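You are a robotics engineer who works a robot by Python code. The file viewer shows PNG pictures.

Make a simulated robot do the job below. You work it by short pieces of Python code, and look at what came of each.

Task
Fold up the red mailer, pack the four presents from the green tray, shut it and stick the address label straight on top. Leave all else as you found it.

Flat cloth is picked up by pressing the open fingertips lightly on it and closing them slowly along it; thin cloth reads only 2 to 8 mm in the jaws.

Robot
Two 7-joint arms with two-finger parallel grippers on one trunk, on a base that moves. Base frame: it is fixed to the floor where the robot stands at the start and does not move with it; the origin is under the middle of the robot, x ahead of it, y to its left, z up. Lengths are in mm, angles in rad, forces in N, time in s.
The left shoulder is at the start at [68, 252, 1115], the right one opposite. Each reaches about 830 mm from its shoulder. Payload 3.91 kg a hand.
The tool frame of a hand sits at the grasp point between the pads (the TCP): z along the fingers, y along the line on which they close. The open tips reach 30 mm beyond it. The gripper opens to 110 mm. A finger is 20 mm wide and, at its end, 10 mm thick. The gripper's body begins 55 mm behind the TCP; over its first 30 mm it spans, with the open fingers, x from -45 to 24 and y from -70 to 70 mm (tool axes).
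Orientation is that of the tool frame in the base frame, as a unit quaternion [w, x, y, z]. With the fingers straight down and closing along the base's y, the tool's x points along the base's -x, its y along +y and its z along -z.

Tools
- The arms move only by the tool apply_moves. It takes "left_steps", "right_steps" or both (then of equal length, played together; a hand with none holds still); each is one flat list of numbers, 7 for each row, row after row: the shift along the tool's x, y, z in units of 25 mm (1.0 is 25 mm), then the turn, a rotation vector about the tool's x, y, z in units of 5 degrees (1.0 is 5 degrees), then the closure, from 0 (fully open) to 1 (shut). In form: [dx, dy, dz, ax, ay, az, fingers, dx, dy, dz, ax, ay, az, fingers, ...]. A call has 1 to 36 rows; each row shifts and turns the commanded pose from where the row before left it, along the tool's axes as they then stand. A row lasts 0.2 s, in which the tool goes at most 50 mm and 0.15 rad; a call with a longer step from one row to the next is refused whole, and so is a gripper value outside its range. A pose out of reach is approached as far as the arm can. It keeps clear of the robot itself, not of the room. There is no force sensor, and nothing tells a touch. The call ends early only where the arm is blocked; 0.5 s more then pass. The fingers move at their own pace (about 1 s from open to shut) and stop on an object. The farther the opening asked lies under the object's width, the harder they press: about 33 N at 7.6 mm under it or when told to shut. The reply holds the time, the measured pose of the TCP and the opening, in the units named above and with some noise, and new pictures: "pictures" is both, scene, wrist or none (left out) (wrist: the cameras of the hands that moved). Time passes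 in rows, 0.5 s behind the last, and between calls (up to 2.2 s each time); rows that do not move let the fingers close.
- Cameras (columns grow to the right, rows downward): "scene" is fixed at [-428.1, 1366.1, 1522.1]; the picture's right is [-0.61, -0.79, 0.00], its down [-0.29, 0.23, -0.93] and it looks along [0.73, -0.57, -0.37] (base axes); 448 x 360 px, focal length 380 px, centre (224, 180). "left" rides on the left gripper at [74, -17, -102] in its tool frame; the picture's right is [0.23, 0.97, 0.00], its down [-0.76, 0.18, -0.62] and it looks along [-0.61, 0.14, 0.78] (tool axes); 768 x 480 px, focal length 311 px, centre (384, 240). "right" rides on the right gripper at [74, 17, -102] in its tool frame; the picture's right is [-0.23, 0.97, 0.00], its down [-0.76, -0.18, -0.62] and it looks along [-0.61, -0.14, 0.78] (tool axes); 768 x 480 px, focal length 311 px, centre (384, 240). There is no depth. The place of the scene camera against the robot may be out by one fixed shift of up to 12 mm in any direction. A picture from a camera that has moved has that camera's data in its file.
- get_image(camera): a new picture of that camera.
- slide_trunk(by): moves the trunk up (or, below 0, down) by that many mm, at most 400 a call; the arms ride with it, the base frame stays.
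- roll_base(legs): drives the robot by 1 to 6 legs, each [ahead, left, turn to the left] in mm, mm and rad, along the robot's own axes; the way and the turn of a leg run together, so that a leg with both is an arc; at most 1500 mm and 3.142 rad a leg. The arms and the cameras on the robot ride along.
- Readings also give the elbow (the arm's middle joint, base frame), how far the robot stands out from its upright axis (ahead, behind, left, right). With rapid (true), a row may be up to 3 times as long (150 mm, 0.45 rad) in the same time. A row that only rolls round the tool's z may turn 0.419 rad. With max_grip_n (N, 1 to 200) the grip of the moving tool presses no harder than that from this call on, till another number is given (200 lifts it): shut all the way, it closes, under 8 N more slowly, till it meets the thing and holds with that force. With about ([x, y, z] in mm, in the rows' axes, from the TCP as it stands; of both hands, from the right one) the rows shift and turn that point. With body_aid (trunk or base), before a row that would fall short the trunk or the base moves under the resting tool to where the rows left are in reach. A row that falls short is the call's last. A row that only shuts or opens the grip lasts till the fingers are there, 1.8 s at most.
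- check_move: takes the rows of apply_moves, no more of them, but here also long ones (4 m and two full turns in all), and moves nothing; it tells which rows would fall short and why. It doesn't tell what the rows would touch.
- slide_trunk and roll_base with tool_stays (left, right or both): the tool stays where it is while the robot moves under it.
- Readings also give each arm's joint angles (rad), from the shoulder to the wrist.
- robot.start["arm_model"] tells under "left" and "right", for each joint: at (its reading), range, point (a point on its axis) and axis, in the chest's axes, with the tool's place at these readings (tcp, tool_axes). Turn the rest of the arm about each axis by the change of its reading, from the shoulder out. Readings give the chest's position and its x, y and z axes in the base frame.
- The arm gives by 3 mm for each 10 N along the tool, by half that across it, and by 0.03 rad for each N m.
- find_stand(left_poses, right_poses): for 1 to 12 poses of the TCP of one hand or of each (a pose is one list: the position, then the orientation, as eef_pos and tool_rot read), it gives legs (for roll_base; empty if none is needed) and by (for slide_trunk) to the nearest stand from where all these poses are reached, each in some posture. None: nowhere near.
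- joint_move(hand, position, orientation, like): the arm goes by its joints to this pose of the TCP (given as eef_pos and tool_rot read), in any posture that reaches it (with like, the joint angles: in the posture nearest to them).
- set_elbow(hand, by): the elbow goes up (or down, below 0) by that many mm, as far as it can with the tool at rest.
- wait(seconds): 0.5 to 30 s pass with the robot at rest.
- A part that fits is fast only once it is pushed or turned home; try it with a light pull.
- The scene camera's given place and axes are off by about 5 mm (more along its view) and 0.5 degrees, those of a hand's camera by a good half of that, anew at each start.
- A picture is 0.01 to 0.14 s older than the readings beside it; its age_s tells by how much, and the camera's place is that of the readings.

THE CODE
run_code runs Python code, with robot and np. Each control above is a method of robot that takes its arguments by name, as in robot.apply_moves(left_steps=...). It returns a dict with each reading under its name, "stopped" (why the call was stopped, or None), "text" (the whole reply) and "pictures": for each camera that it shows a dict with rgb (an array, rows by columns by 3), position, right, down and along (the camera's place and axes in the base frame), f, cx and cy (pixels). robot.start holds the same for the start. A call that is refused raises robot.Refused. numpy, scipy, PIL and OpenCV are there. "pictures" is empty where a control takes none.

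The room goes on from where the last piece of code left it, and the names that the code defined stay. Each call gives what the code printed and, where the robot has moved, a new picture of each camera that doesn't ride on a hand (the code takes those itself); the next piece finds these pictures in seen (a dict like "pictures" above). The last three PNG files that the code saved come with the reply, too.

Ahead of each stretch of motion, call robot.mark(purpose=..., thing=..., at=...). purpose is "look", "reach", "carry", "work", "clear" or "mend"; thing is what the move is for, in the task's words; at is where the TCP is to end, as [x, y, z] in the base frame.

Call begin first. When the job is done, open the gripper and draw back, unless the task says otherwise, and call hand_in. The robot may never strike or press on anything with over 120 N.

Request:
begin()

```text
The code runs in /workdir/runs/start0.
clock: 0.0
left_eef_pos: [349.2, 470.1, 1115.3]
left_tool_rot: [-0.001, 0.0, 1.0, 0.0]
left_opening: 109.8
left_joint angles: [0.778, 1.887, 0.106, 1.969, 2.014, -1.796, 0.422]
left_elbow: [66.2, 565.0, 1226.0]
right_eef_pos: [427.1, -352.1, 1157.4]
right_tool_rot: [-0.001, 0.0, 1.0, 0.0]
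right_opening: 110.0
right_joint angles: [0.145, 2.211, 0.702, 1.819, 2.213, -1.648, 0.609]
right_elbow: [167.4, -505.4, 1308.9]
trunk travel left (down, up): [-379.0, 135.0]
robot x, y, heading: [1.2, 2.5, 0.005]
stands out: [480.0, 298.0, 642.0, 588.0]
chest position: [51.5, -0.2, 1124.1]
chest axes: [[0.8775, 0.0, -0.4796], [0.0, 1.0, 0.0], [0.4796, 0.0, 0.8775]]
at 0 s; pictures: scene
```

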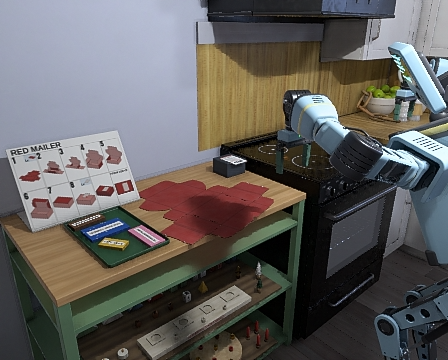

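```python
from PIL import Image
import json
print(robot.start.keys())
print(robot.start['text'])
print(json.dumps(robot.start['arm_model'], default=lambda o: o.tolist() if hasattr(o,'tolist') else str(o)))
P={}
for c in ['scene','left','right']:
    r=robot.get_image(camera=c)
    p=r['pictures'][c]; P[c]=p
    print(c,{k:v for k,v in p.items() if k!='rgb'})
    im=Image.fromarray(p['rgb'])
    if c=='scene': im=im.resize((448*3,360*3),Image.LANCZOS)
    im.save(c+'.png')
```

```text
dict_keys(['stopped', 'text', 'clock', 'left_eef_pos', 'left_tool_rot', 'left_opening', 'left_joint angles', 'left_elbow', 'right_eef_pos', 'right_tool_rot', 'right_opening', 'right_joint angles', 'right_elbow', 'trunk travel left (down, up)', 'robot x, y, heading', 'stands out', 'chest position', 'chest axes', 'pictures', 'arm_model'])
clock: 0.0
left_eef_pos: [349.2, 470.1, 1115.3]
left_tool_rot: [-0.001, 0.0, 1.0, 0.0]
left_opening: 109.8
left_joint angles: [0.778, 1.887, 0.106, 1.969, 2.014, -1.796, 0.422]
left_elbow: [66.2, 565.0, 1226.0]
right_eef_pos: [427.1, -352.1, 1157.4]
right_tool_rot: [-0.001, 0.0, 1.0, 0.0]
right_opening: 110.0
right_joint angles: [0.145, 2.211, 0.702, 1.819, 2.213, -1.648, 0.609]
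right_elbow: [167.4, -505.4, 1308.9]
trunk travel left (down, up): [-379.0, 135.0]
robot x, y, heading: [1.2, 2.5, 0.005]
stands out: [480.0, 298.0, 642.0, 588.0]
chest position: [51.5, -0.2, 1124.1]
chest axes: [[0.8775, 0.0, -0.4796], [0.0, 1.0, 0.0], [0.4796, 0.0, 0.8775]]
{"left": {"at": [0.77807, 1.8867, 0.10559, 1.96891, 2.01463, -1.79682, 0.42237], "range": [[-1.15192, 2.96706], [-0.40143, 2.56563], [-2.56563, 2.56563], [0.03491, 2.51327], [-2.86234, 2.86234], [-2.00713, 2.00713], [-3.00197, 3.00197]], "point": [[20.0, 182.0, 0.0], [20.0, 252.0, 0.0], [-1.8, 346.9, 22.1], [-33.4, 567.3, 96.7], [34.1, 554.1, 173.1], [174.6, 470.8, 303.3], [201.0, 470.8, 255.1]], "axis": [[0.0, -1.0, 0.0], [0.7123, 0.0, 0.7019], [0.2181, -0.9505, -0.2213], [0.7385, 0.309, -0.5993], [-0.6727, 0.3986, -0.6234], [-0.3589, -0.9125, -0.1962], [-0.4799, 0.0001, 0.8773]], "slides": [false, false, false, false, false, false, false], "tcp": [265.8, 470.8, 136.6], "tool_axes": [[-0.8773, -0.0009, -0.4799], [-0.0008, 1.0, -0.0005], [0.4799, -0.0001, -0.8773]]}, "right": {"at": [0.14504, 2.21098, 0.70127, 1.81828, 2.21343, -1.64672, 0.6086], "range": [[-1.15192, 2.96706], [-0.40143, 2.56563], [-2.56563, 2.56563], [0.03491, 2.51327], [-2.86234, 2.86234], [-2.00713, 2.00713], [-3.00197, 3.00197]], "point": [[20.0, -182.0, 0.0], [20.0, -252.0, 0.0], [11.4, -332.1, 59.0], [11.7, -507.3, 215.4], [81.2, -471.8, 282.2], [223.6, -352.7, 378.0], [249.9, -352.7, 329.7]], "axis": [[0.0, -1.0, 0.0], [-0.9895, 0.0, -0.1445], [-0.0863, -0.802, 0.591], [-0.7269, 0.4564, 0.5131], [0.6817, 0.5701, 0.4586], [0.5022, -0.8204, 0.2733], [0.4788, 0.0006, -0.8779]], "slides": [false, false, false, false, false, false, false], "tcp": [314.6, -352.6, 211.2], "tool_axes": [[-0.8779, -0.0001, -0.4788], [-0.0004, 1.0, 0.0005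], [0.4788, 0.0006, -0.8779]]}}
scene {'position': array([-428.1, 1366.1, 1522.1]), 'right': array([-0.6143, -0.7891,  0.    ]), 'down': array([-0.2895,  0.2254, -0.9303]), 'along': array([ 0.734 , -0.5715, -0.3669]), 'f': 379.8, 'cx': 224.0, 'cy': 180.0, 'age_s': 0.048}
left {'position': array([ 278. ,  452.8, 1218.7]), 'right': array([-2.281e-01,  9.736e-01, -8.000e-04]), 'down': array([0.7607, 0.1788, 0.624 ]), 'along': array([ 0.6077,  0.1417, -0.7814]), 'f': 310.7, 'cx': 384.0, 'cy': 240.0, 'age_s': 0.031}
right {'position': array([ 354. , -335.7, 1261.1]), 'right': array([2.291e-01, 9.734e-01, 3.000e-04]), 'down': array([ 0.7622, -0.1796,  0.622 ]), 'along': array([ 0.6055, -0.1423, -0.7831]), 'f': 310.7, 'cx': 384.0, 'cy': 240.0, 'age_s': 0.051}
at 0 s; pictures: scene.png, left.png, right.png
```

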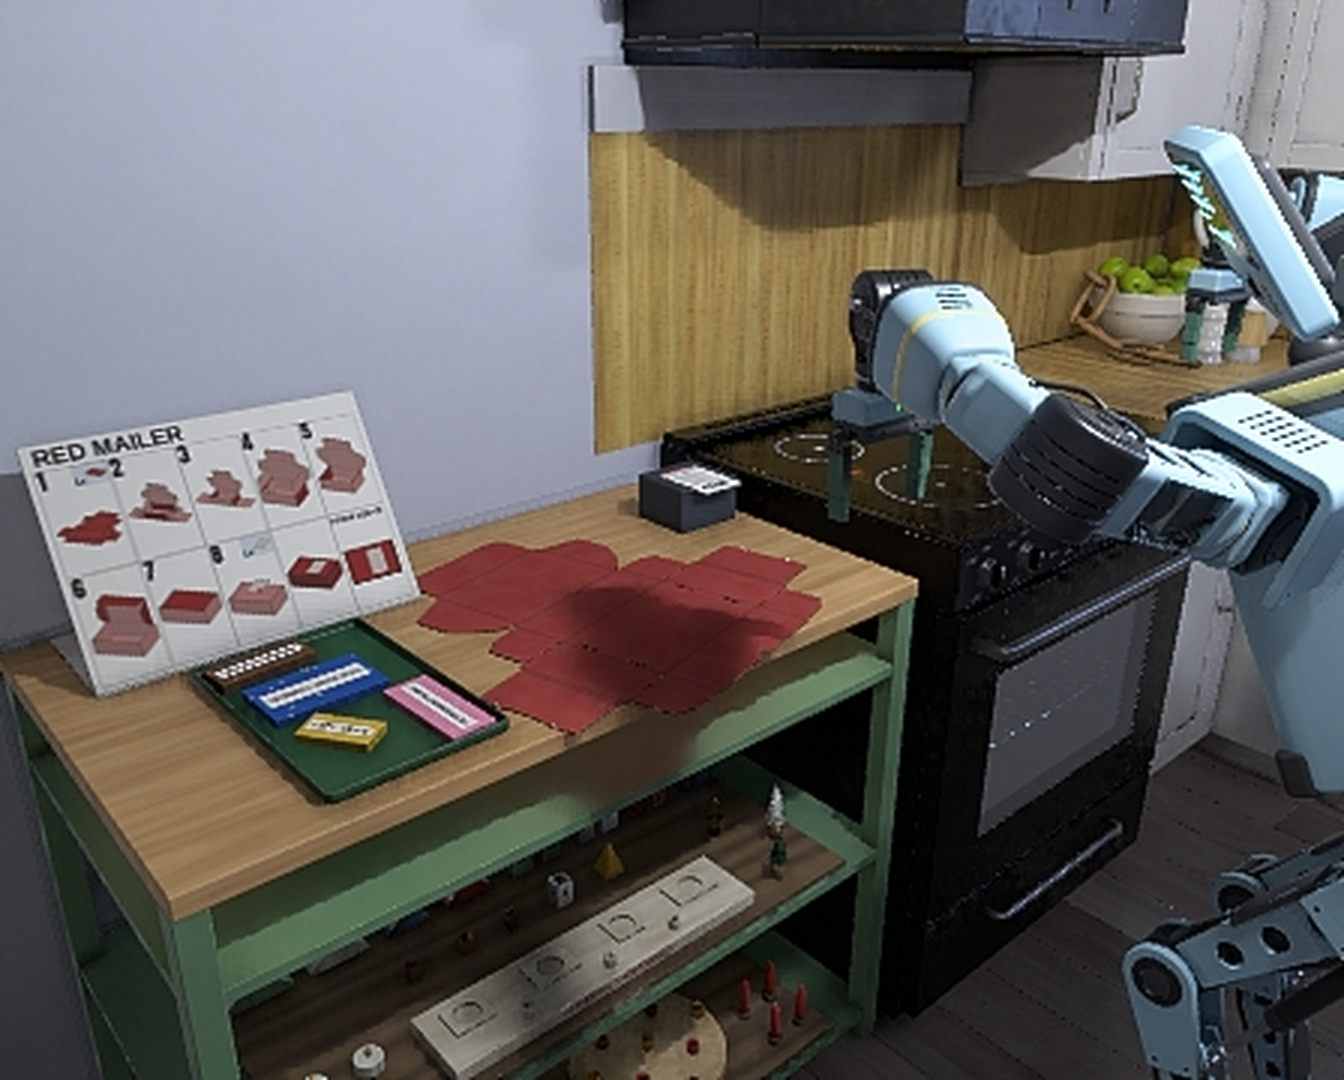

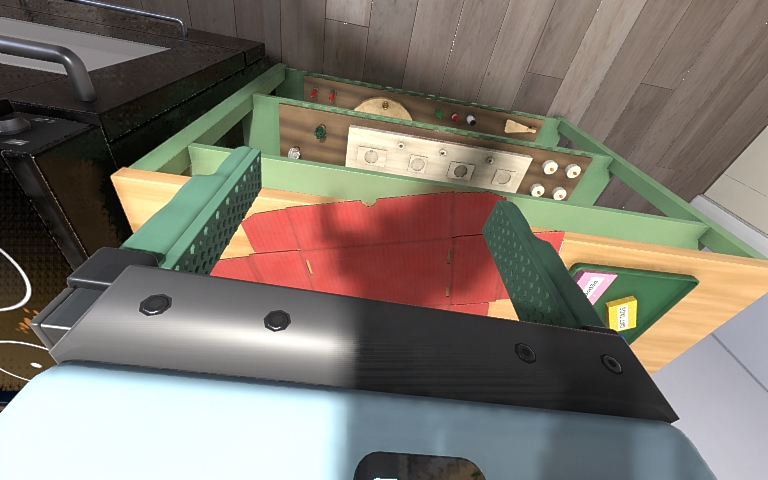

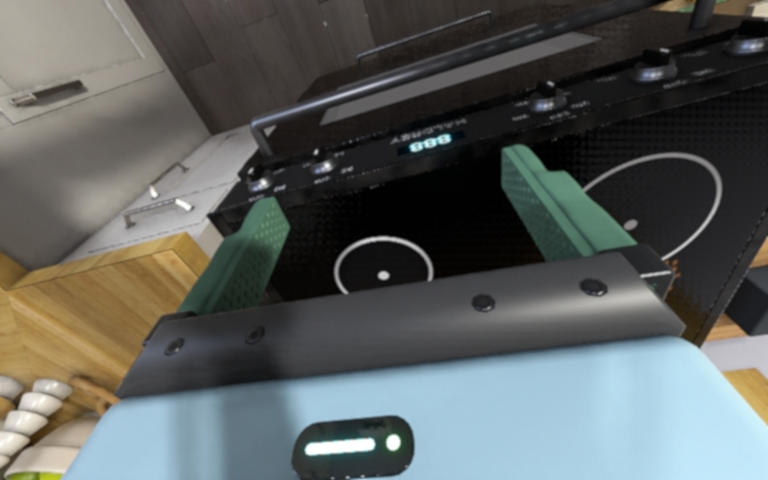

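```python
import cv2
from scipy.spatial.transform import Rotation as Rot
def ray(p,u,v):
    d=p['along']+p['right']*(u-p['cx'])/p['f']+p['down']*(v-p['cy'])/p['f']
    return np.array(p['position'],float),d/np.linalg.norm(d)
def onz(p,u,v,z):
    o,d=ray(p,u,v); return o+d*(z-o[2])/d[2]
def proj(p,X):
    X=np.asarray(X,float)-p['position']
    z=X@p['along']
    return np.stack([p['cx']+p['f']*(X@p['right'])/z,p['cy']+p['f']*(X@p['down'])/z],-1)
def tri(*obs):
    A=np.zeros((3,3));b=np.zeros(3);R=[]
    for p,u,v in obs:
        o,d=ray(p,u,v);M=np.eye(3)-np.outer(d,d);A+=M;b+=M@o;R.append((o,M))
    X=np.linalg.solve(A,b)
    return X.round(1),[round(float(np.linalg.norm(M@(X-o))),1) for o,M in R]
def crop(p,x0,y0,x1,y1,s,name,grid=20):
    rgb=p['rgb'] if isinstance(p,dict) else p
    im=cv2.resize(rgb[y0:y1,x0:x1],None,fx=s,fy=s,interpolation=cv2.INTER_CUBIC).copy()
    if grid:
        for x in range((x0//grid+1)*grid,x1,grid):
            cv2.line(im,(int((x-x0)*s),0),(int((x-x0)*s),8),(255,255,0),1);cv2.putText(im,str(x),(int((x-x0)*s)-12,20),0,0.4,(255,255,0),1)
        for y in range((y0//grid+1)*grid,y1,grid):
            cv2.line(im,(0,int((y-y0)*s)),(8,int((y-y0)*s)),(255,255,0),1);cv2.putText(im,str(y),(10,int((y-y0)*s)+4),0,0.4,(255,255,0),1)
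    Image.fromarray(im).save(name)
def avg(c,n=8):
    ps=[robot.get_image(camera=c)['pictures'][c] for i in range(n)]
    p=dict(ps[-1]);p['rgb']=np.mean([q['rgb'].astype(float) for q in ps],0).round().astype(np.uint8)
    for k in ['position','right','down','along']: p[k]=np.mean([q[k] for q in ps],0)
    return p
S0=avg('scene',12);L0=avg('left',4)
crop(S0,0,120,150,240,9,'a.png')
crop(S0,120,140,320,260,7,'b.png')
crop(L0,100,140,768,360,2.2,'c.png')
print(tri((S0,917/3,579/3),(L0,111,177)))
print(tri((S0,500/3,718/3),(L0,574,264)))
print(tri((S0,333/3,795/3),(L0,698,278)))
print(robot.get_image(camera='scene')['clock'] if 'clock' in robot.get_image(camera='scene') else '')
```

```text
(array([531.5, 169.4, 872.8]), [4.9, 4.9])
(array([551.9, 833.6, 862.1]), [15.5, 15.5])
(array([ 524.6, 1041.4,  866.4]), [10.7, 10.7])
at 0 s; pictures: a.png, b.png, c.png
```

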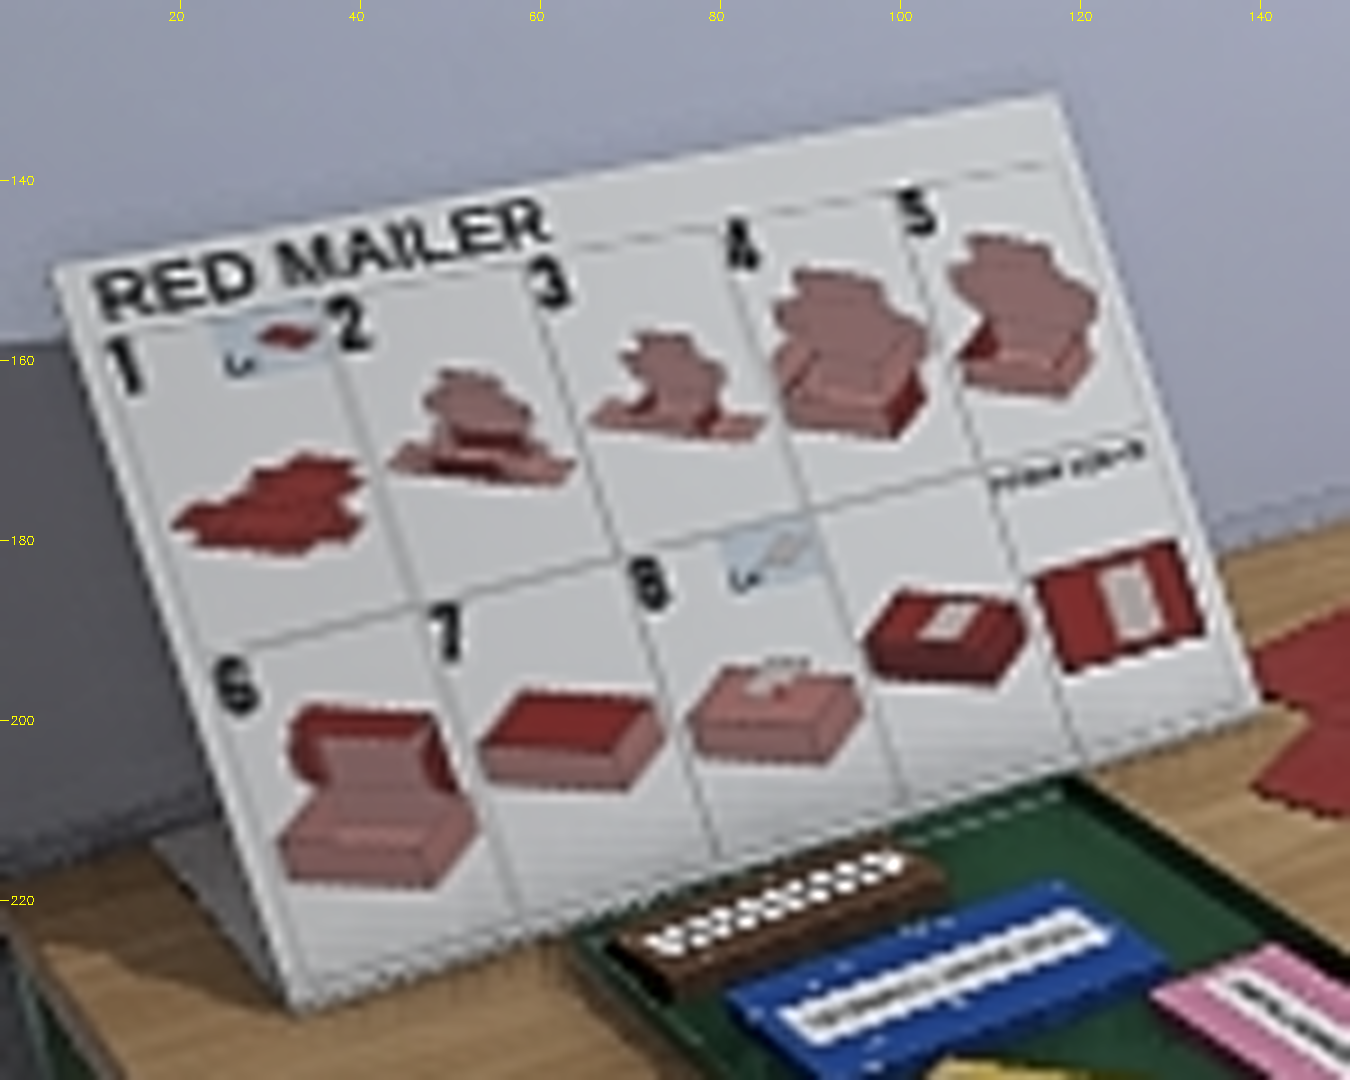

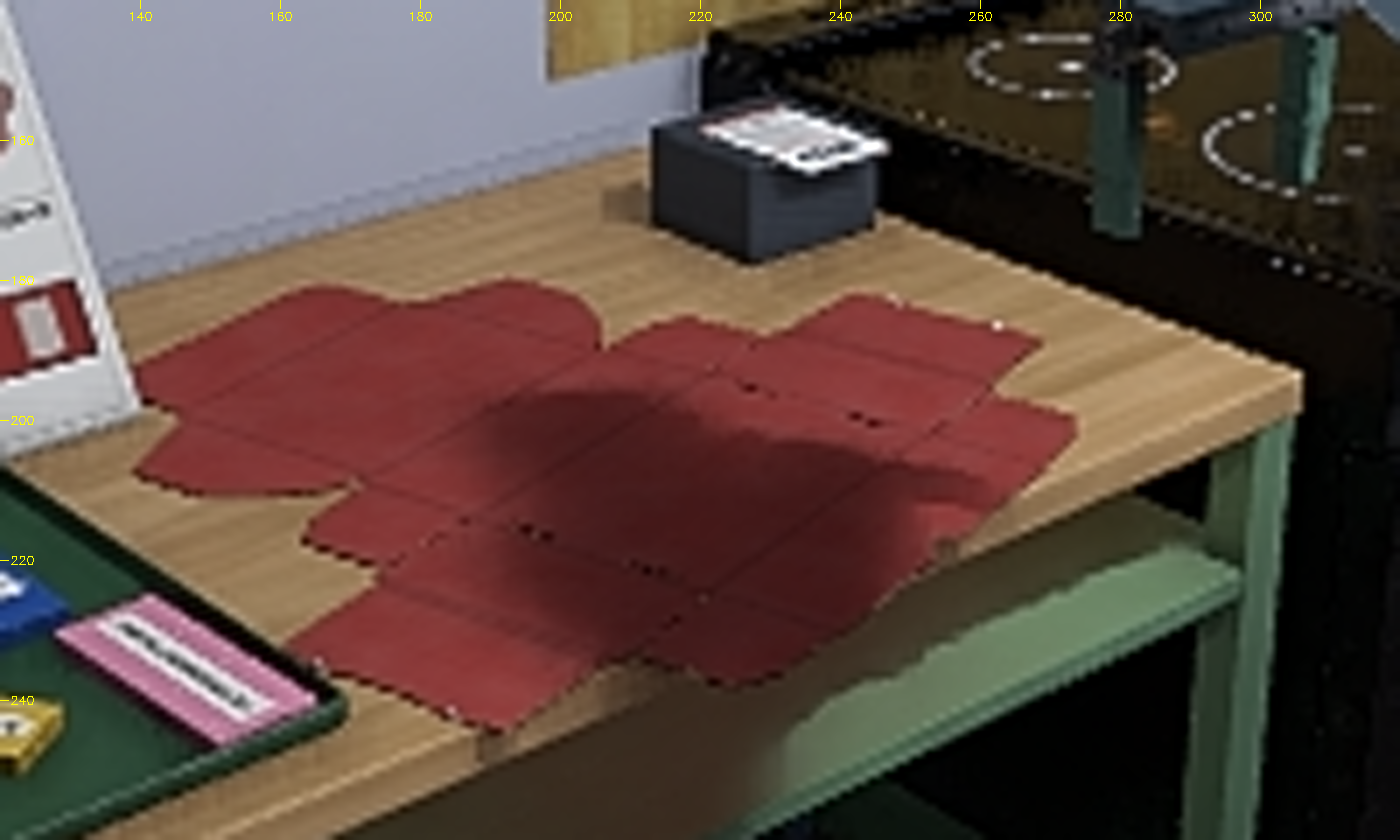

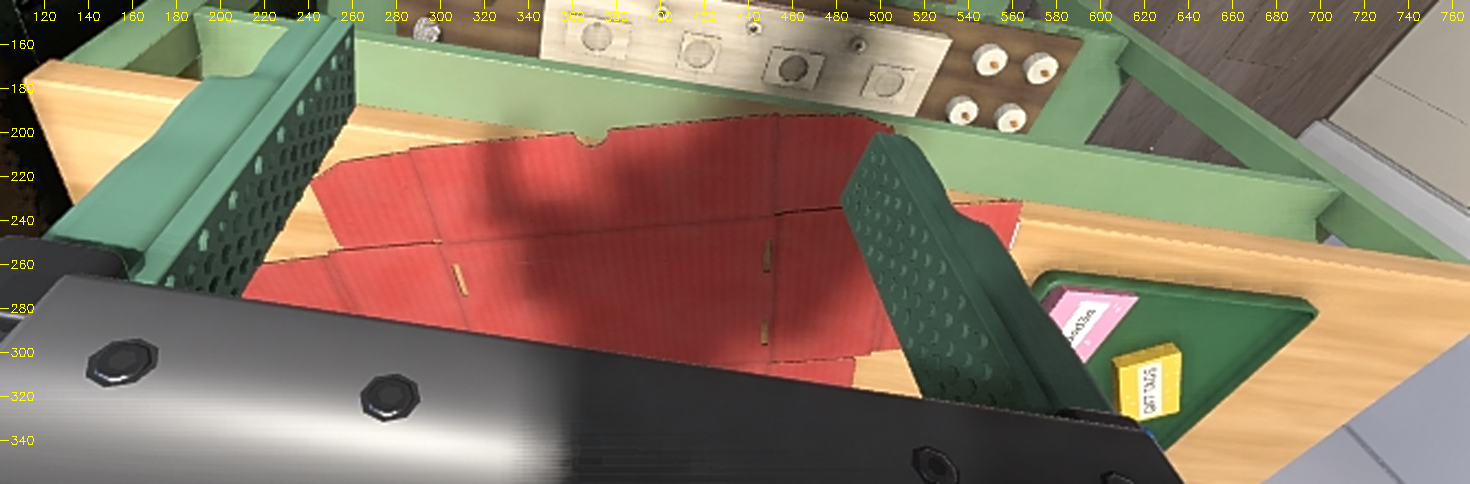

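```python
def ortho(p,z,x0,x1,y0,y1,s=1.0,grid=50):
    # picture: up = +x, left = +y
    H=int((x1-x0)*s);W=int((y1-y0)*s)
    xs=x1-(np.arange(H)+.5)/s; ys=y1-(np.arange(W)+.5)/s
    X=np.stack(np.broadcast_arrays(xs[:,None],ys[None,:],z),-1).astype(float)
    uv=proj(p,X).astype(np.float32)-0.5
    im=cv2.remap(p['rgb'],uv[...,0],uv[...,1],cv2.INTER_CUBIC)
    im[((X-p['position'])@p['along'])<=0]=0
    if grid:
        for x in range(int(np.ceil(x0/grid)*grid),int(x1),grid):
            r=int((x1-x)*s); cv2.line(im,(0,r),(10,r),(255,255,0),1); cv2.putText(im,str(x),(12,r+4),0,0.4,(255,255,0),1)
            for y in range(int(np.ceil(y0/grid)*grid),int(y1),grid):
                cv2.circle(im,(int((y1-y)*s),r),1,(0,255,255),-1)
        for y in range(int(np.ceil(y0/grid)*grid),int(y1),grid):
            c=int((y1-y)*s); cv2.line(im,(c,0),(c,10),(255,255,0),1); cv2.putText(im,str(y),(c-12,22),0,0.4,(255,255,0),1)
    return im
a=ortho(S0,868,430,1150,100,1300,1.2);b=ortho(L0,868,430,1150,100,1300,1.2)
Image.fromarray(a).save('a.png');Image.fromarray(b).save('b.png')
Image.fromarray((a//2+b//2)).save('c.png')
```

```text
at 0 s; pictures: a.png, b.png, c.png
```

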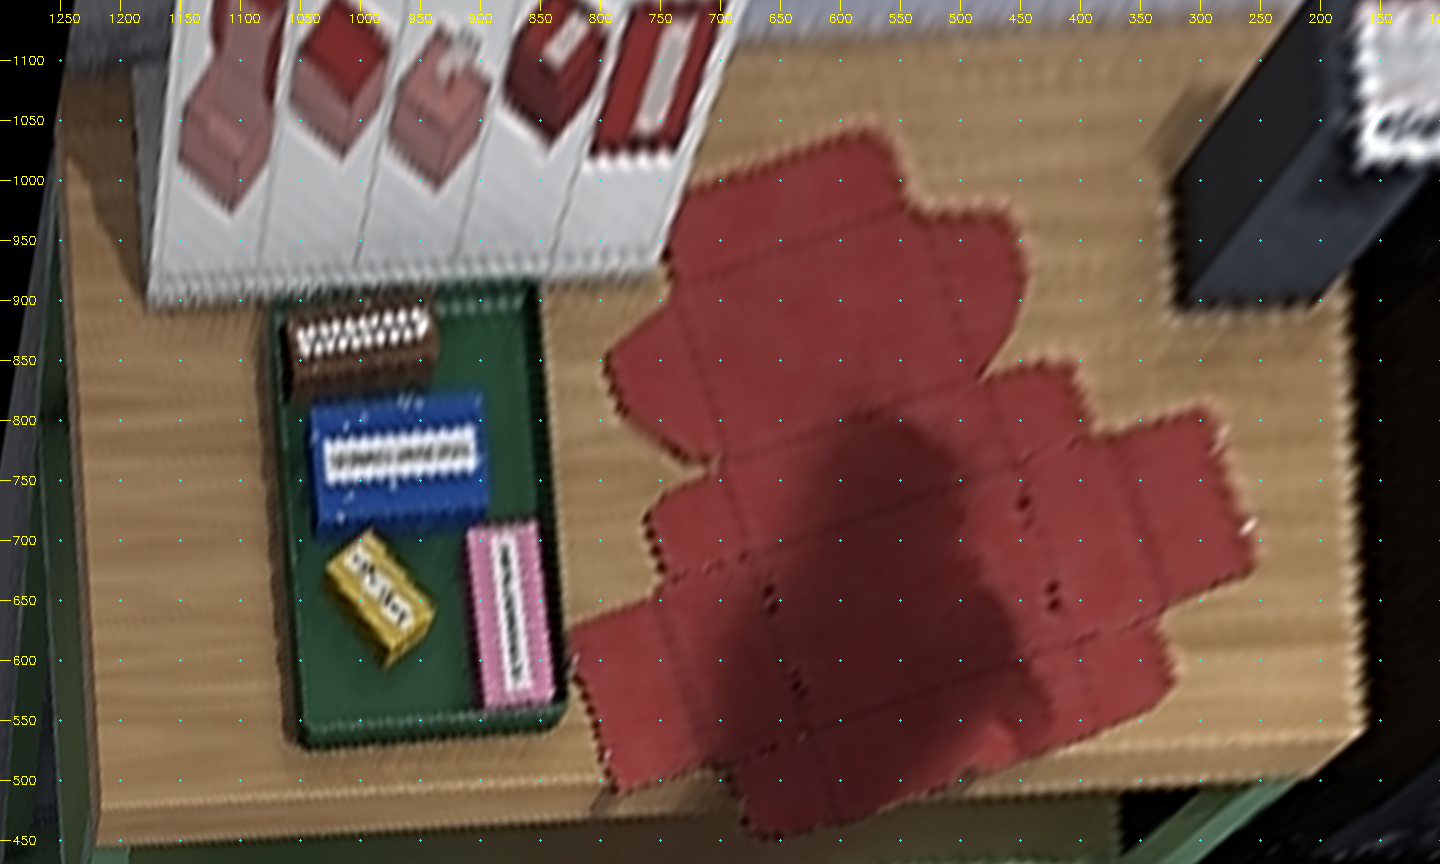

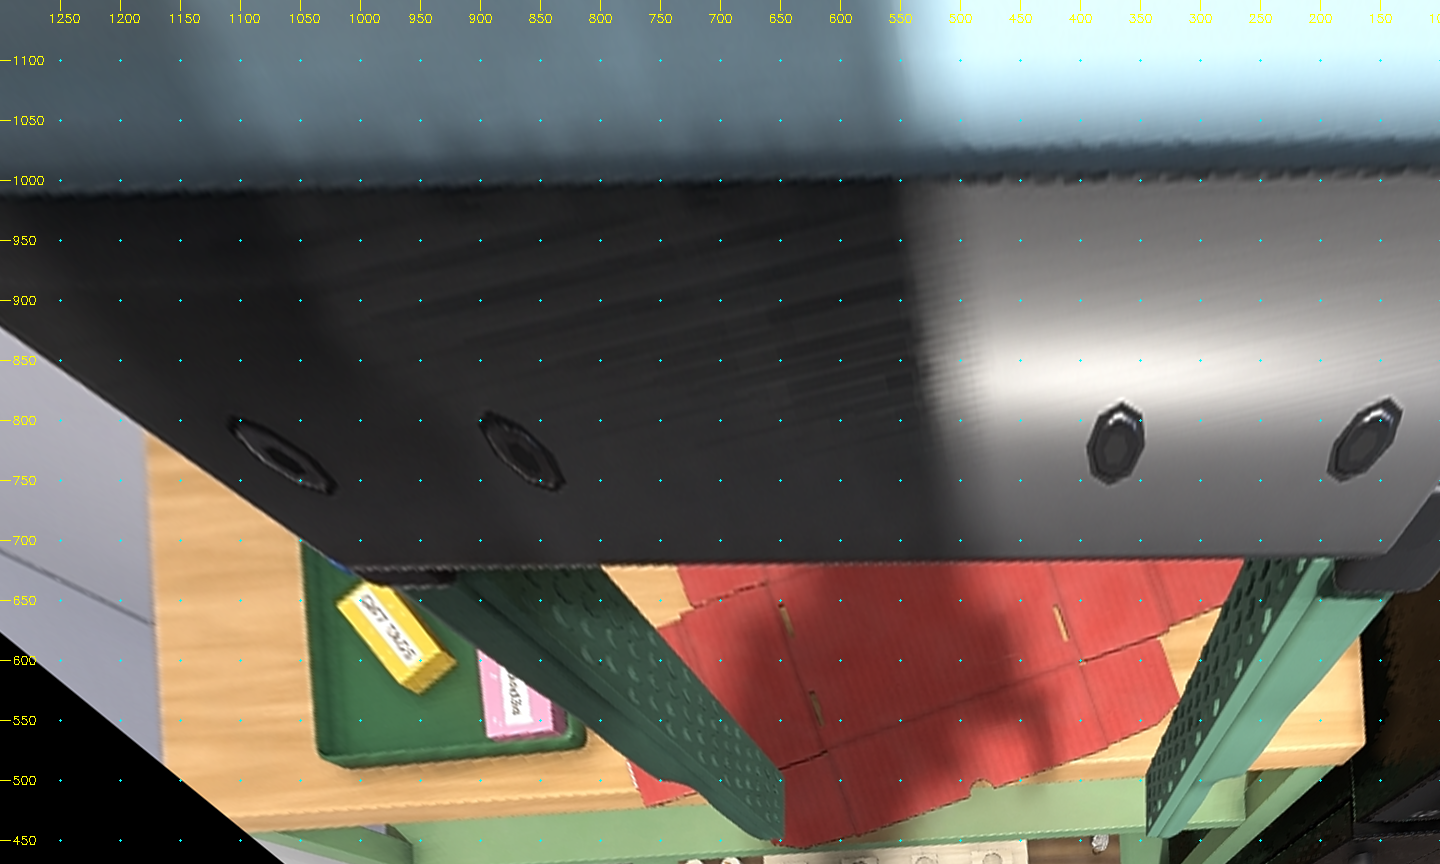

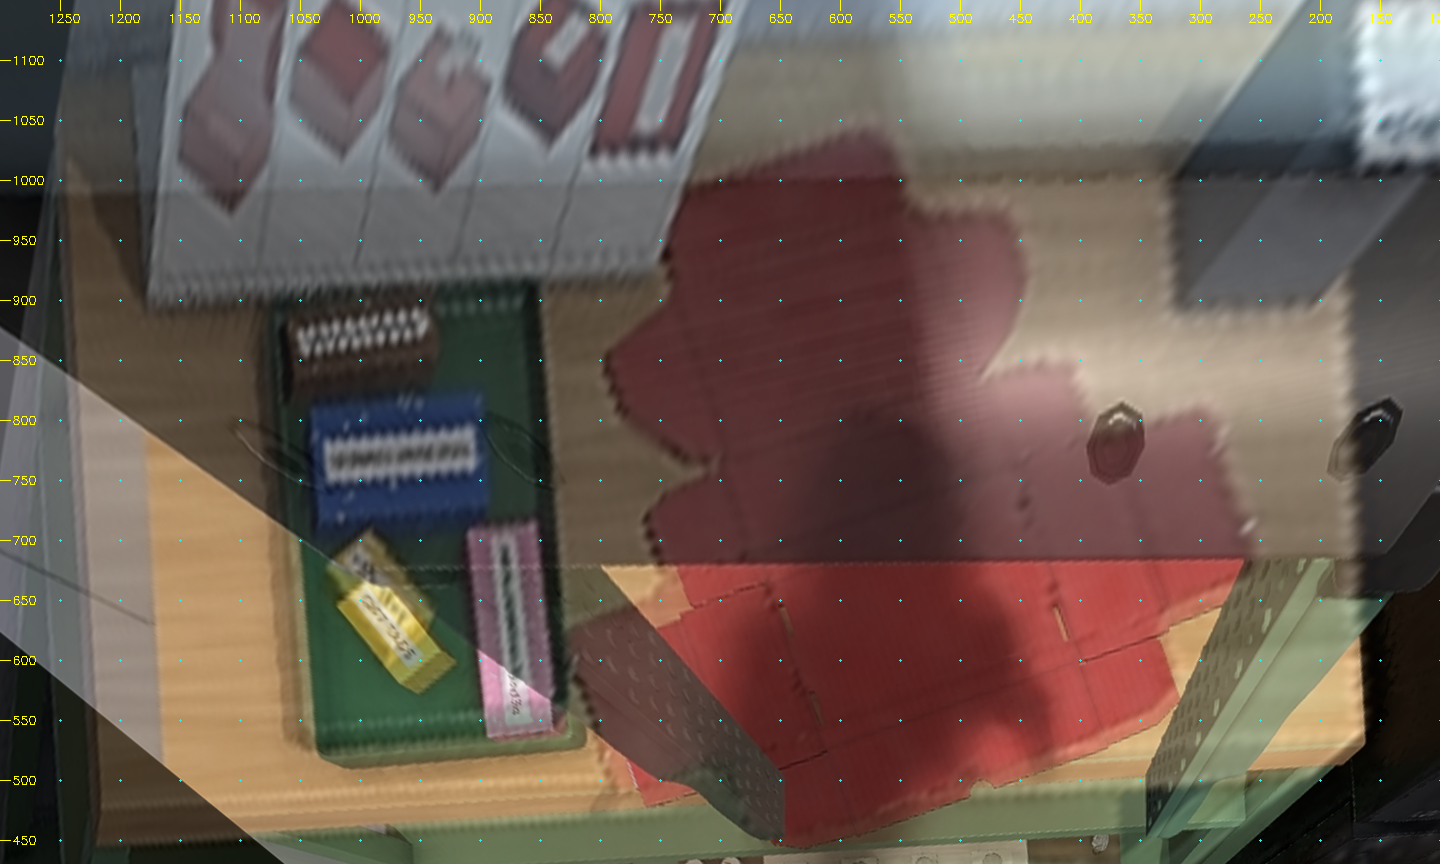

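```python
AM=robot.start['arm_model']
def q2R(q): return Rot.from_quat([q[1],q[2],q[3],q[0]]).as_matrix()
def R2q(R):
    q=Rot.from_matrix(R).as_quat(); return [float(q[3]),float(q[0]),float(q[1]),float(q[2])]
def fk(h,q,allp=False):
    m=AM[h];R=np.eye(3);t=np.zeros(3);pts=[];axs=[]
    for i in range(7):
        a=np.array(m['axis'][i],float);a/=np.linalg.norm(a);p=np.array(m['point'][i],float)
        pts.append(R@p+t);axs.append(R@a)
        Ri=Rot.from_rotvec(a*(q[i]-m['at'][i])).as_matrix()
        t=R@(p-Ri@p)+t;R=R@Ri
    P=R@np.array(m['tcp'])+t;T=R@np.array(m['tool_axes']).T
    return (P,T,np.array(pts),np.array(axs)) if allp else (P,T)
st=robot.start
C=np.array(st['chest axes']).T;c0=np.array(st['chest position'])
for h in ['left','right']:
    P_,T_,pts,axs=fk(h,st[h+'_joint angles'],True)
    print(h,C@P_+c0,(C@T_).round(2));print((pts@C.T+c0).round(0))
dn=[0,0,1,0]
for x in [600,700,800,900]:
    r=robot.find_stand(left_poses=[[x,580,890]+dn],right_poses=[[x,480,890]+dn]);print(x,r['text'])
print(robot.check_move(left_steps=[-8,-8,8,0,0,0,0])['text'])
print(robot.check_move(left_steps=[-16,-16,8,0,0,0,0])['text'])
```

```text
left [ 350.44028269  470.61195794 1116.63874406] [[-1. -0.  0.]
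 [-0.  1.  0.]
 [-0.  0. -1.]]
[[  69.  182. 1115.]
 [  69.  252. 1115.]
 [  61.  347. 1144.]
 [  69.  567. 1225.]
 [ 164.  554. 1260.]
 [ 350.  471. 1307.]
 [ 350.  471. 1252.]]
right [ 428.58001696 -352.75273619 1158.59854747] [[-1. -0. -0.]
 [-0.  1. -0.]
 [ 0. -0. -1.]]
[[  69. -182. 1115.]
 [  69. -252. 1115.]
 [  90. -332. 1170.]
 [ 165. -507. 1308.]
 [ 258. -472. 1333.]
 [ 429. -353. 1349.]
 [ 429. -353. 1294.]]
600 legs: [[225.0, 375.0, 0.0]]
by: 0.0
700 legs: [[225.0, 450.0, 0.0]]
by: 0.0
800 legs: [[225.0, 450.0, 0.0]]
by: -100.0
900 legs: None
by: None
every row is in reach
left hand would fall short: row 1 (row 1: joint 2 at its end (1 is at the shoulder); short by 221.0 mm and 0.0 rad; no clear posture reaches the last pose from here; it does with the base 200.0 mm ahead and 0.0 to the left; with body_aid the robot looks for a place from which the rows are in reach)
at 0 s; pictures: scene
```

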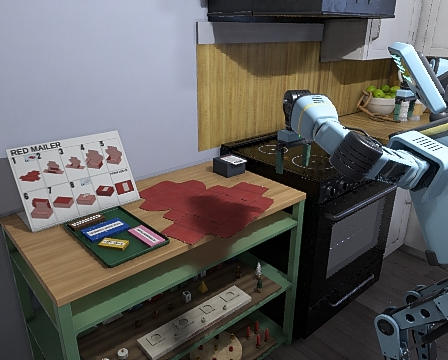

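```python
for x in [500,550,650,750,820,850,880]:
    r=robot.find_stand(left_poses=[[x,580,890]+dn],right_poses=[[x,480,890]+dn]);print(x,r['text'].replace('\n',' '))
for x,y in [(880,1000),(900,260),(1000,600)]:
    r=robot.find_stand(left_poses=[[x,y,900]+dn]);print(x,y,r['text'].replace('\n',' '))
# side view of the robot from the scene camera
crop(S0,330,200,448,360,6,'a.png')
```

```text
500 legs: [[150.0, 300.0, 0.0]] by: 0.0
550 legs: [[225.0, 300.0, 0.0]] by: 0.0
650 legs: [[225.0, 375.0, 0.0]] by: 0.0
750 legs: [[225.0, 375.0, 0.0], [0.0, 0.0, 0.262]] by: -100.0
820 legs: [[225.0, 450.0, 0.0]] by: -100.0
850 legs: None by: None
880 legs: None by: None
880 1000 legs: [[150.0, 750.0, 0.0], [0.0, 0.0, -1.047]] by: 0.0
900 260 legs: [[150.0, 75.0, 0.0], [0.0, 0.0, -1.047]] by: 0.0
1000 600 legs: [[225.0, 450.0, 0.0], [0.0, 0.0, -1.047]] by: 0.0
at 0 s; pictures: scene, a.png
```

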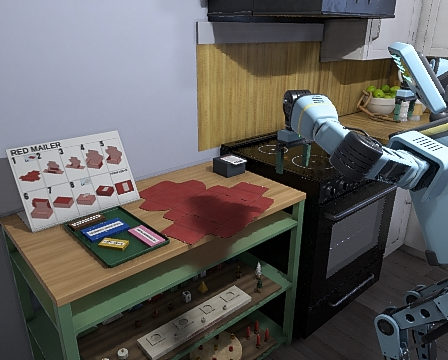

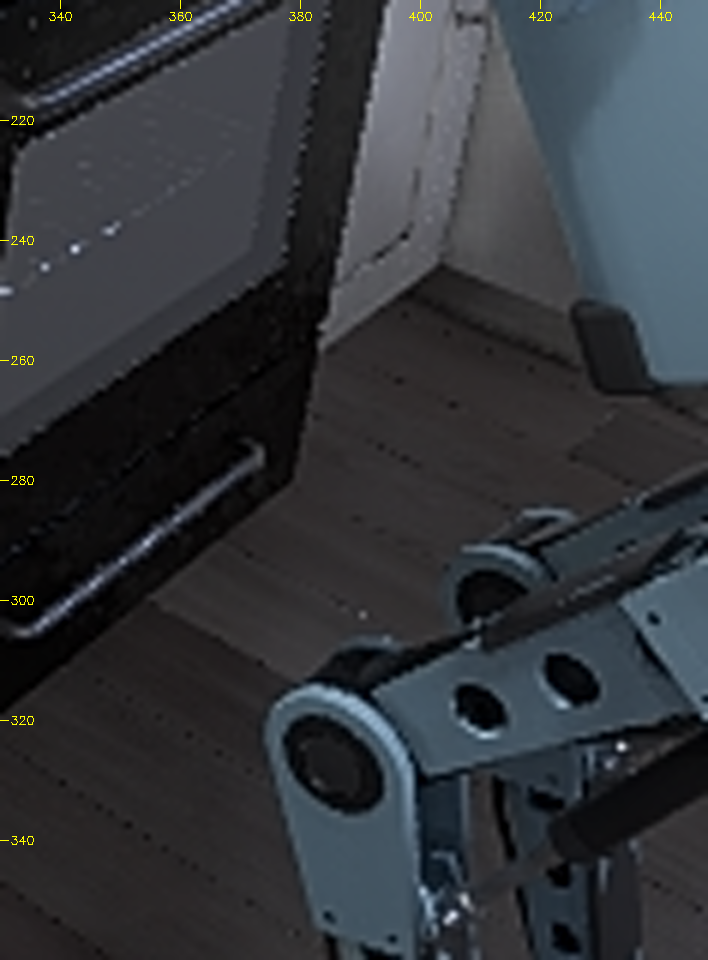

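```python
print(tri((S0,325,216),(L0,80,62)))
print(tri((S0,331,305),(L0,184,22)))
print('floor corner of stove',onz(S0,303,341,0),onz(L0,266,60,0))
print('table leg',onz(S0,291,345,0),onz(L0,285,66,0),onz(L0,556,118,0))
for z in (150,200,250): print(z,onz(S0,331,305,z),onz(L0,184,22,z))
```

```text
(array([436.2, 127.5, 793. ]), [18.0, 18.0])
(array([467.9, -40.1, 216.6]), [12.0, 12.0])
floor corner of stove [538.63568618  86.27996484   0.        ] [548.51957446  99.06563032   0.        ]
table leg [558.64709593 156.44555441   0.        ] [ 5.52190117e+02  1.63209786e+02 -2.27373675e-13] [ 494.86556826 1177.31179534    0.        ]
150 [ 521.15384081 -100.88630945  150.        ] [471.61420468 -82.52575084 150.        ]
200 [486.56256318 -47.42860558 200.        ] [462.55580641 -57.48009954 200.        ]
250 [451.97128554   6.02909828 250.        ] [453.49740814 -32.43444825 250.        ]
at 0 s; pictures: none, as the robot has not moved
```

```python
robot.mark(purpose='reach',thing='red mailer',at=[505,977,1115])
r=robot.roll_base(legs=[[180,490,0.05]]);print(r['text'])
ST=r
L1=avg('left',3);R1=avg('right',3)
Image.fromarray(L1['rgb']).resize((1536,960),Image.LANCZOS).save('a.png');Image.fromarray(R1['rgb']).resize((1536,960),Image.LANCZOS).save('b.png')
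```

```text
clock: 4.8
left_eef_pos: [488.0, 975.7, 1116.2]
left_tool_rot: [0.0, -0.028, 1.0, 0.0]
left_opening: 109.8
left_joint angles: [0.778, 1.887, 0.106, 1.969, 2.014, -1.798, 0.422]
left_elbow: [203.4, 1057.8, 1223.9]
right_eef_pos: [612.0, 157.6, 1157.1]
right_tool_rot: [0.0, -0.028, 1.0, 0.001]
right_opening: 110.0
right_joint angles: [0.145, 2.211, 0.702, 1.819, 2.213, -1.648, 0.609]
right_elbow: [356.5, -11.5, 1306.2]
trunk travel left (down, up): [-379.0, 135.0]
robot x, y, heading: [162.9, 487.8, 0.054]
stands out: [479.0, 299.0, 641.0, 588.0]
chest position: [215.8, 488.5, 1123.8]
chest axes: [[0.8764, 0.0485, -0.4792], [-0.0551, 0.9985, 0.0003], [0.4785, 0.0262, 0.8777]]
at 5 s; pictures: scene, a.png, b.png
```

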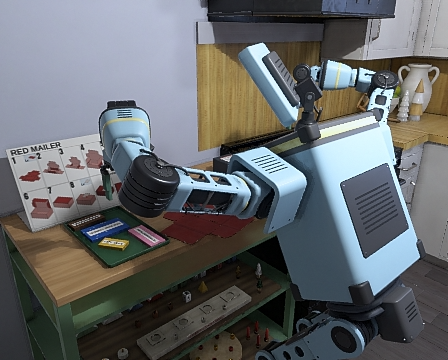

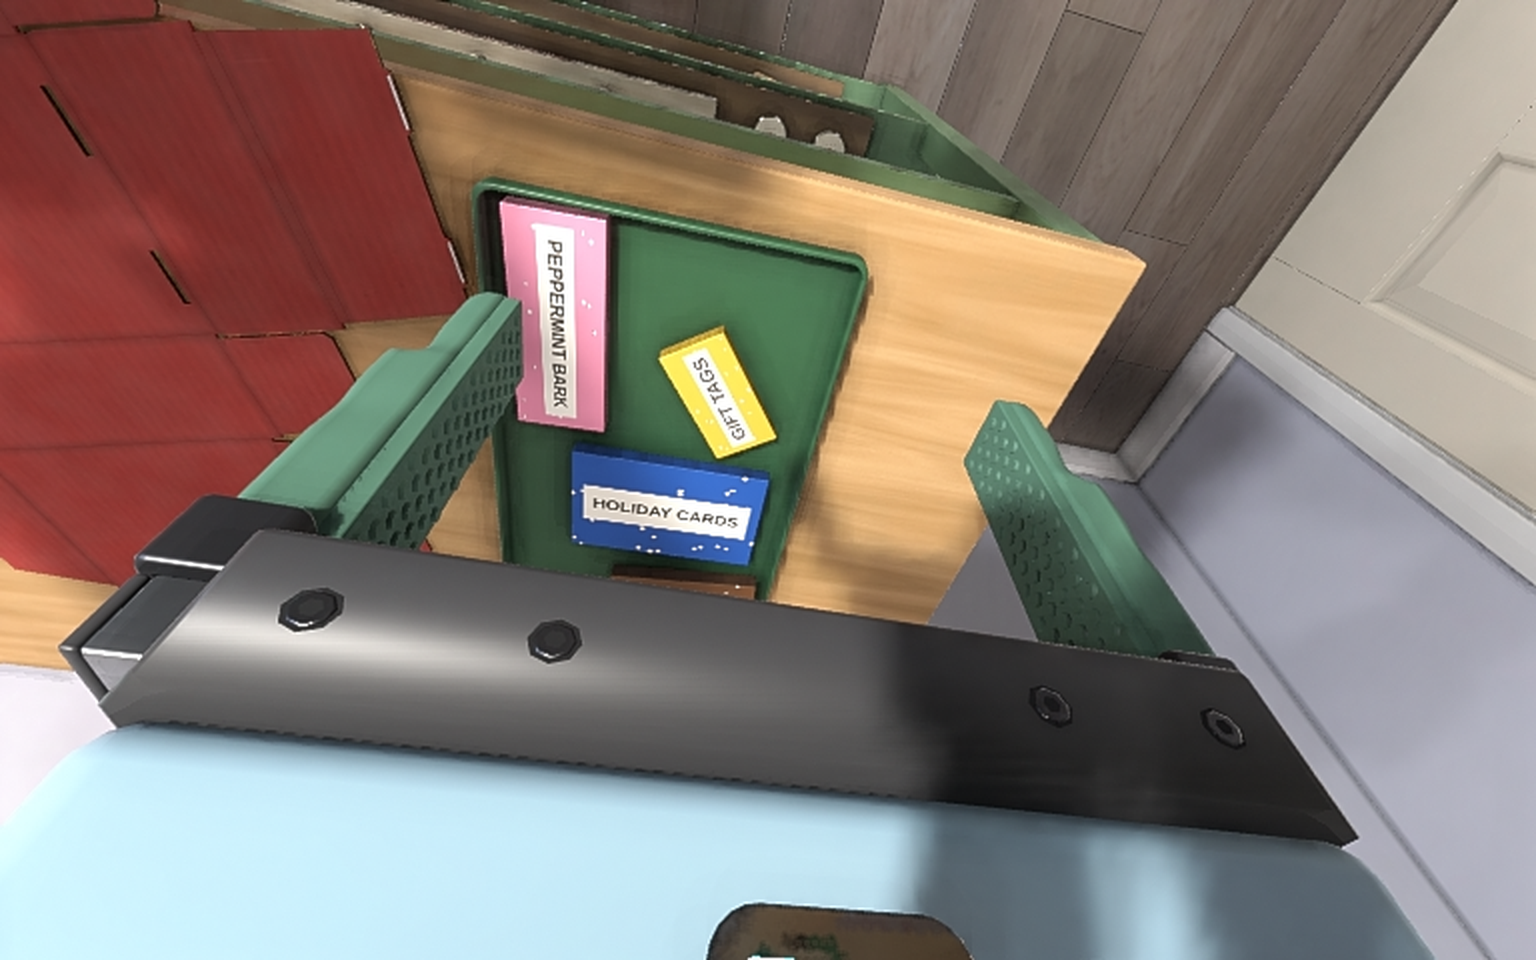

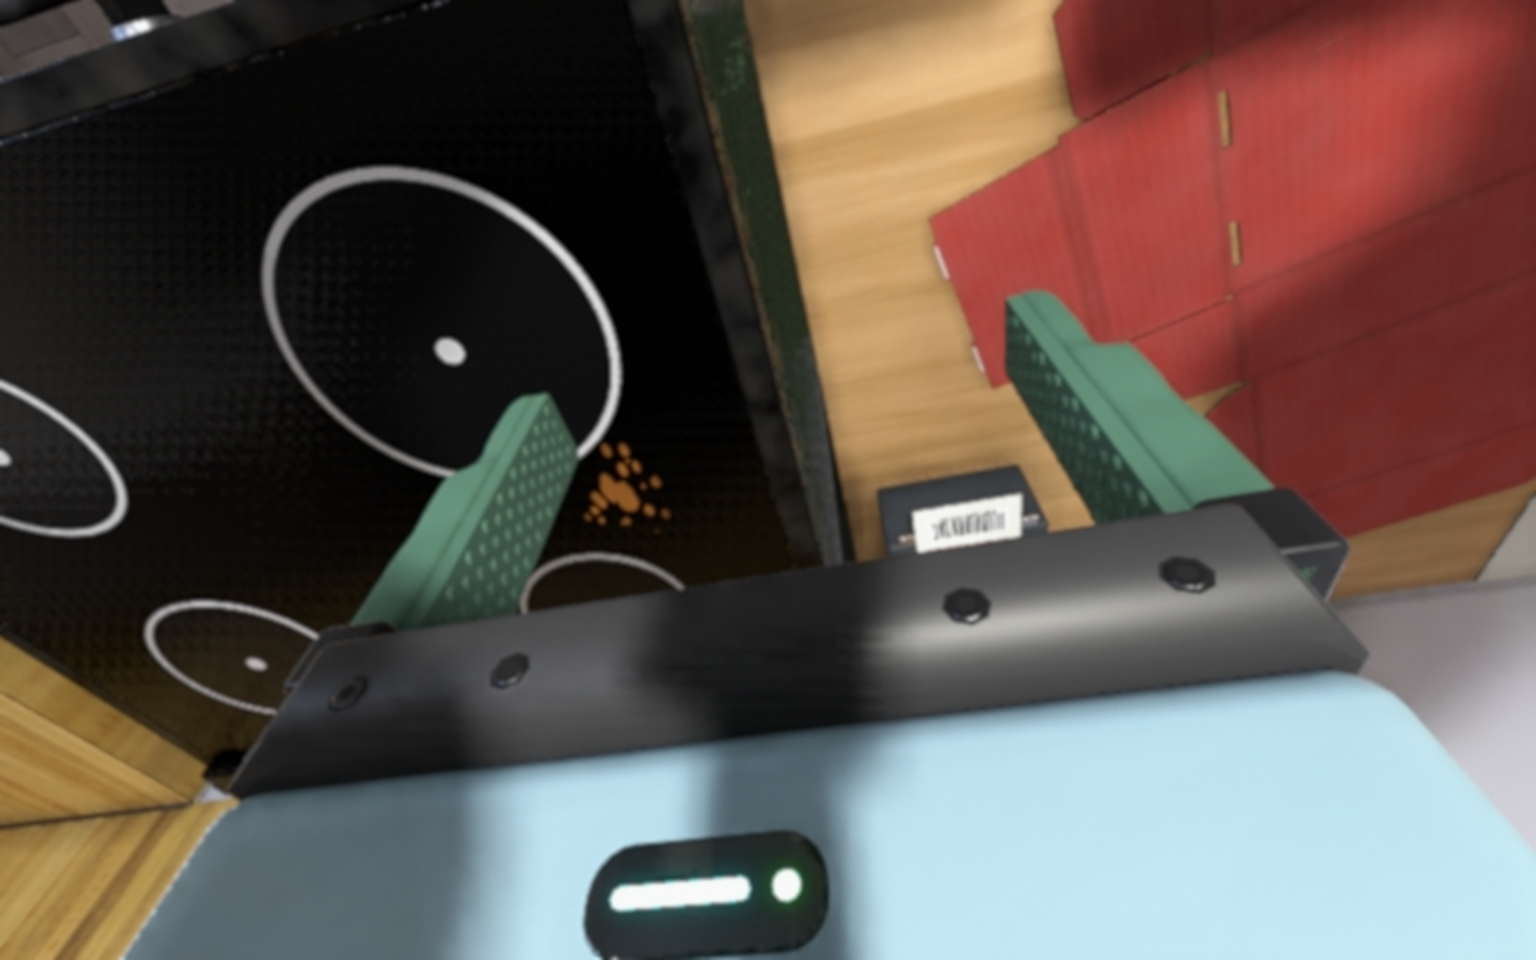

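```python
for n,p in (('a',L1),('b',R1),('c',L0)):
    Image.fromarray(ortho(p,860,430,1080,200,900,1.8)).save(n+'.png')
```

```text
at 5 s; pictures: a.png, b.png, c.png
```

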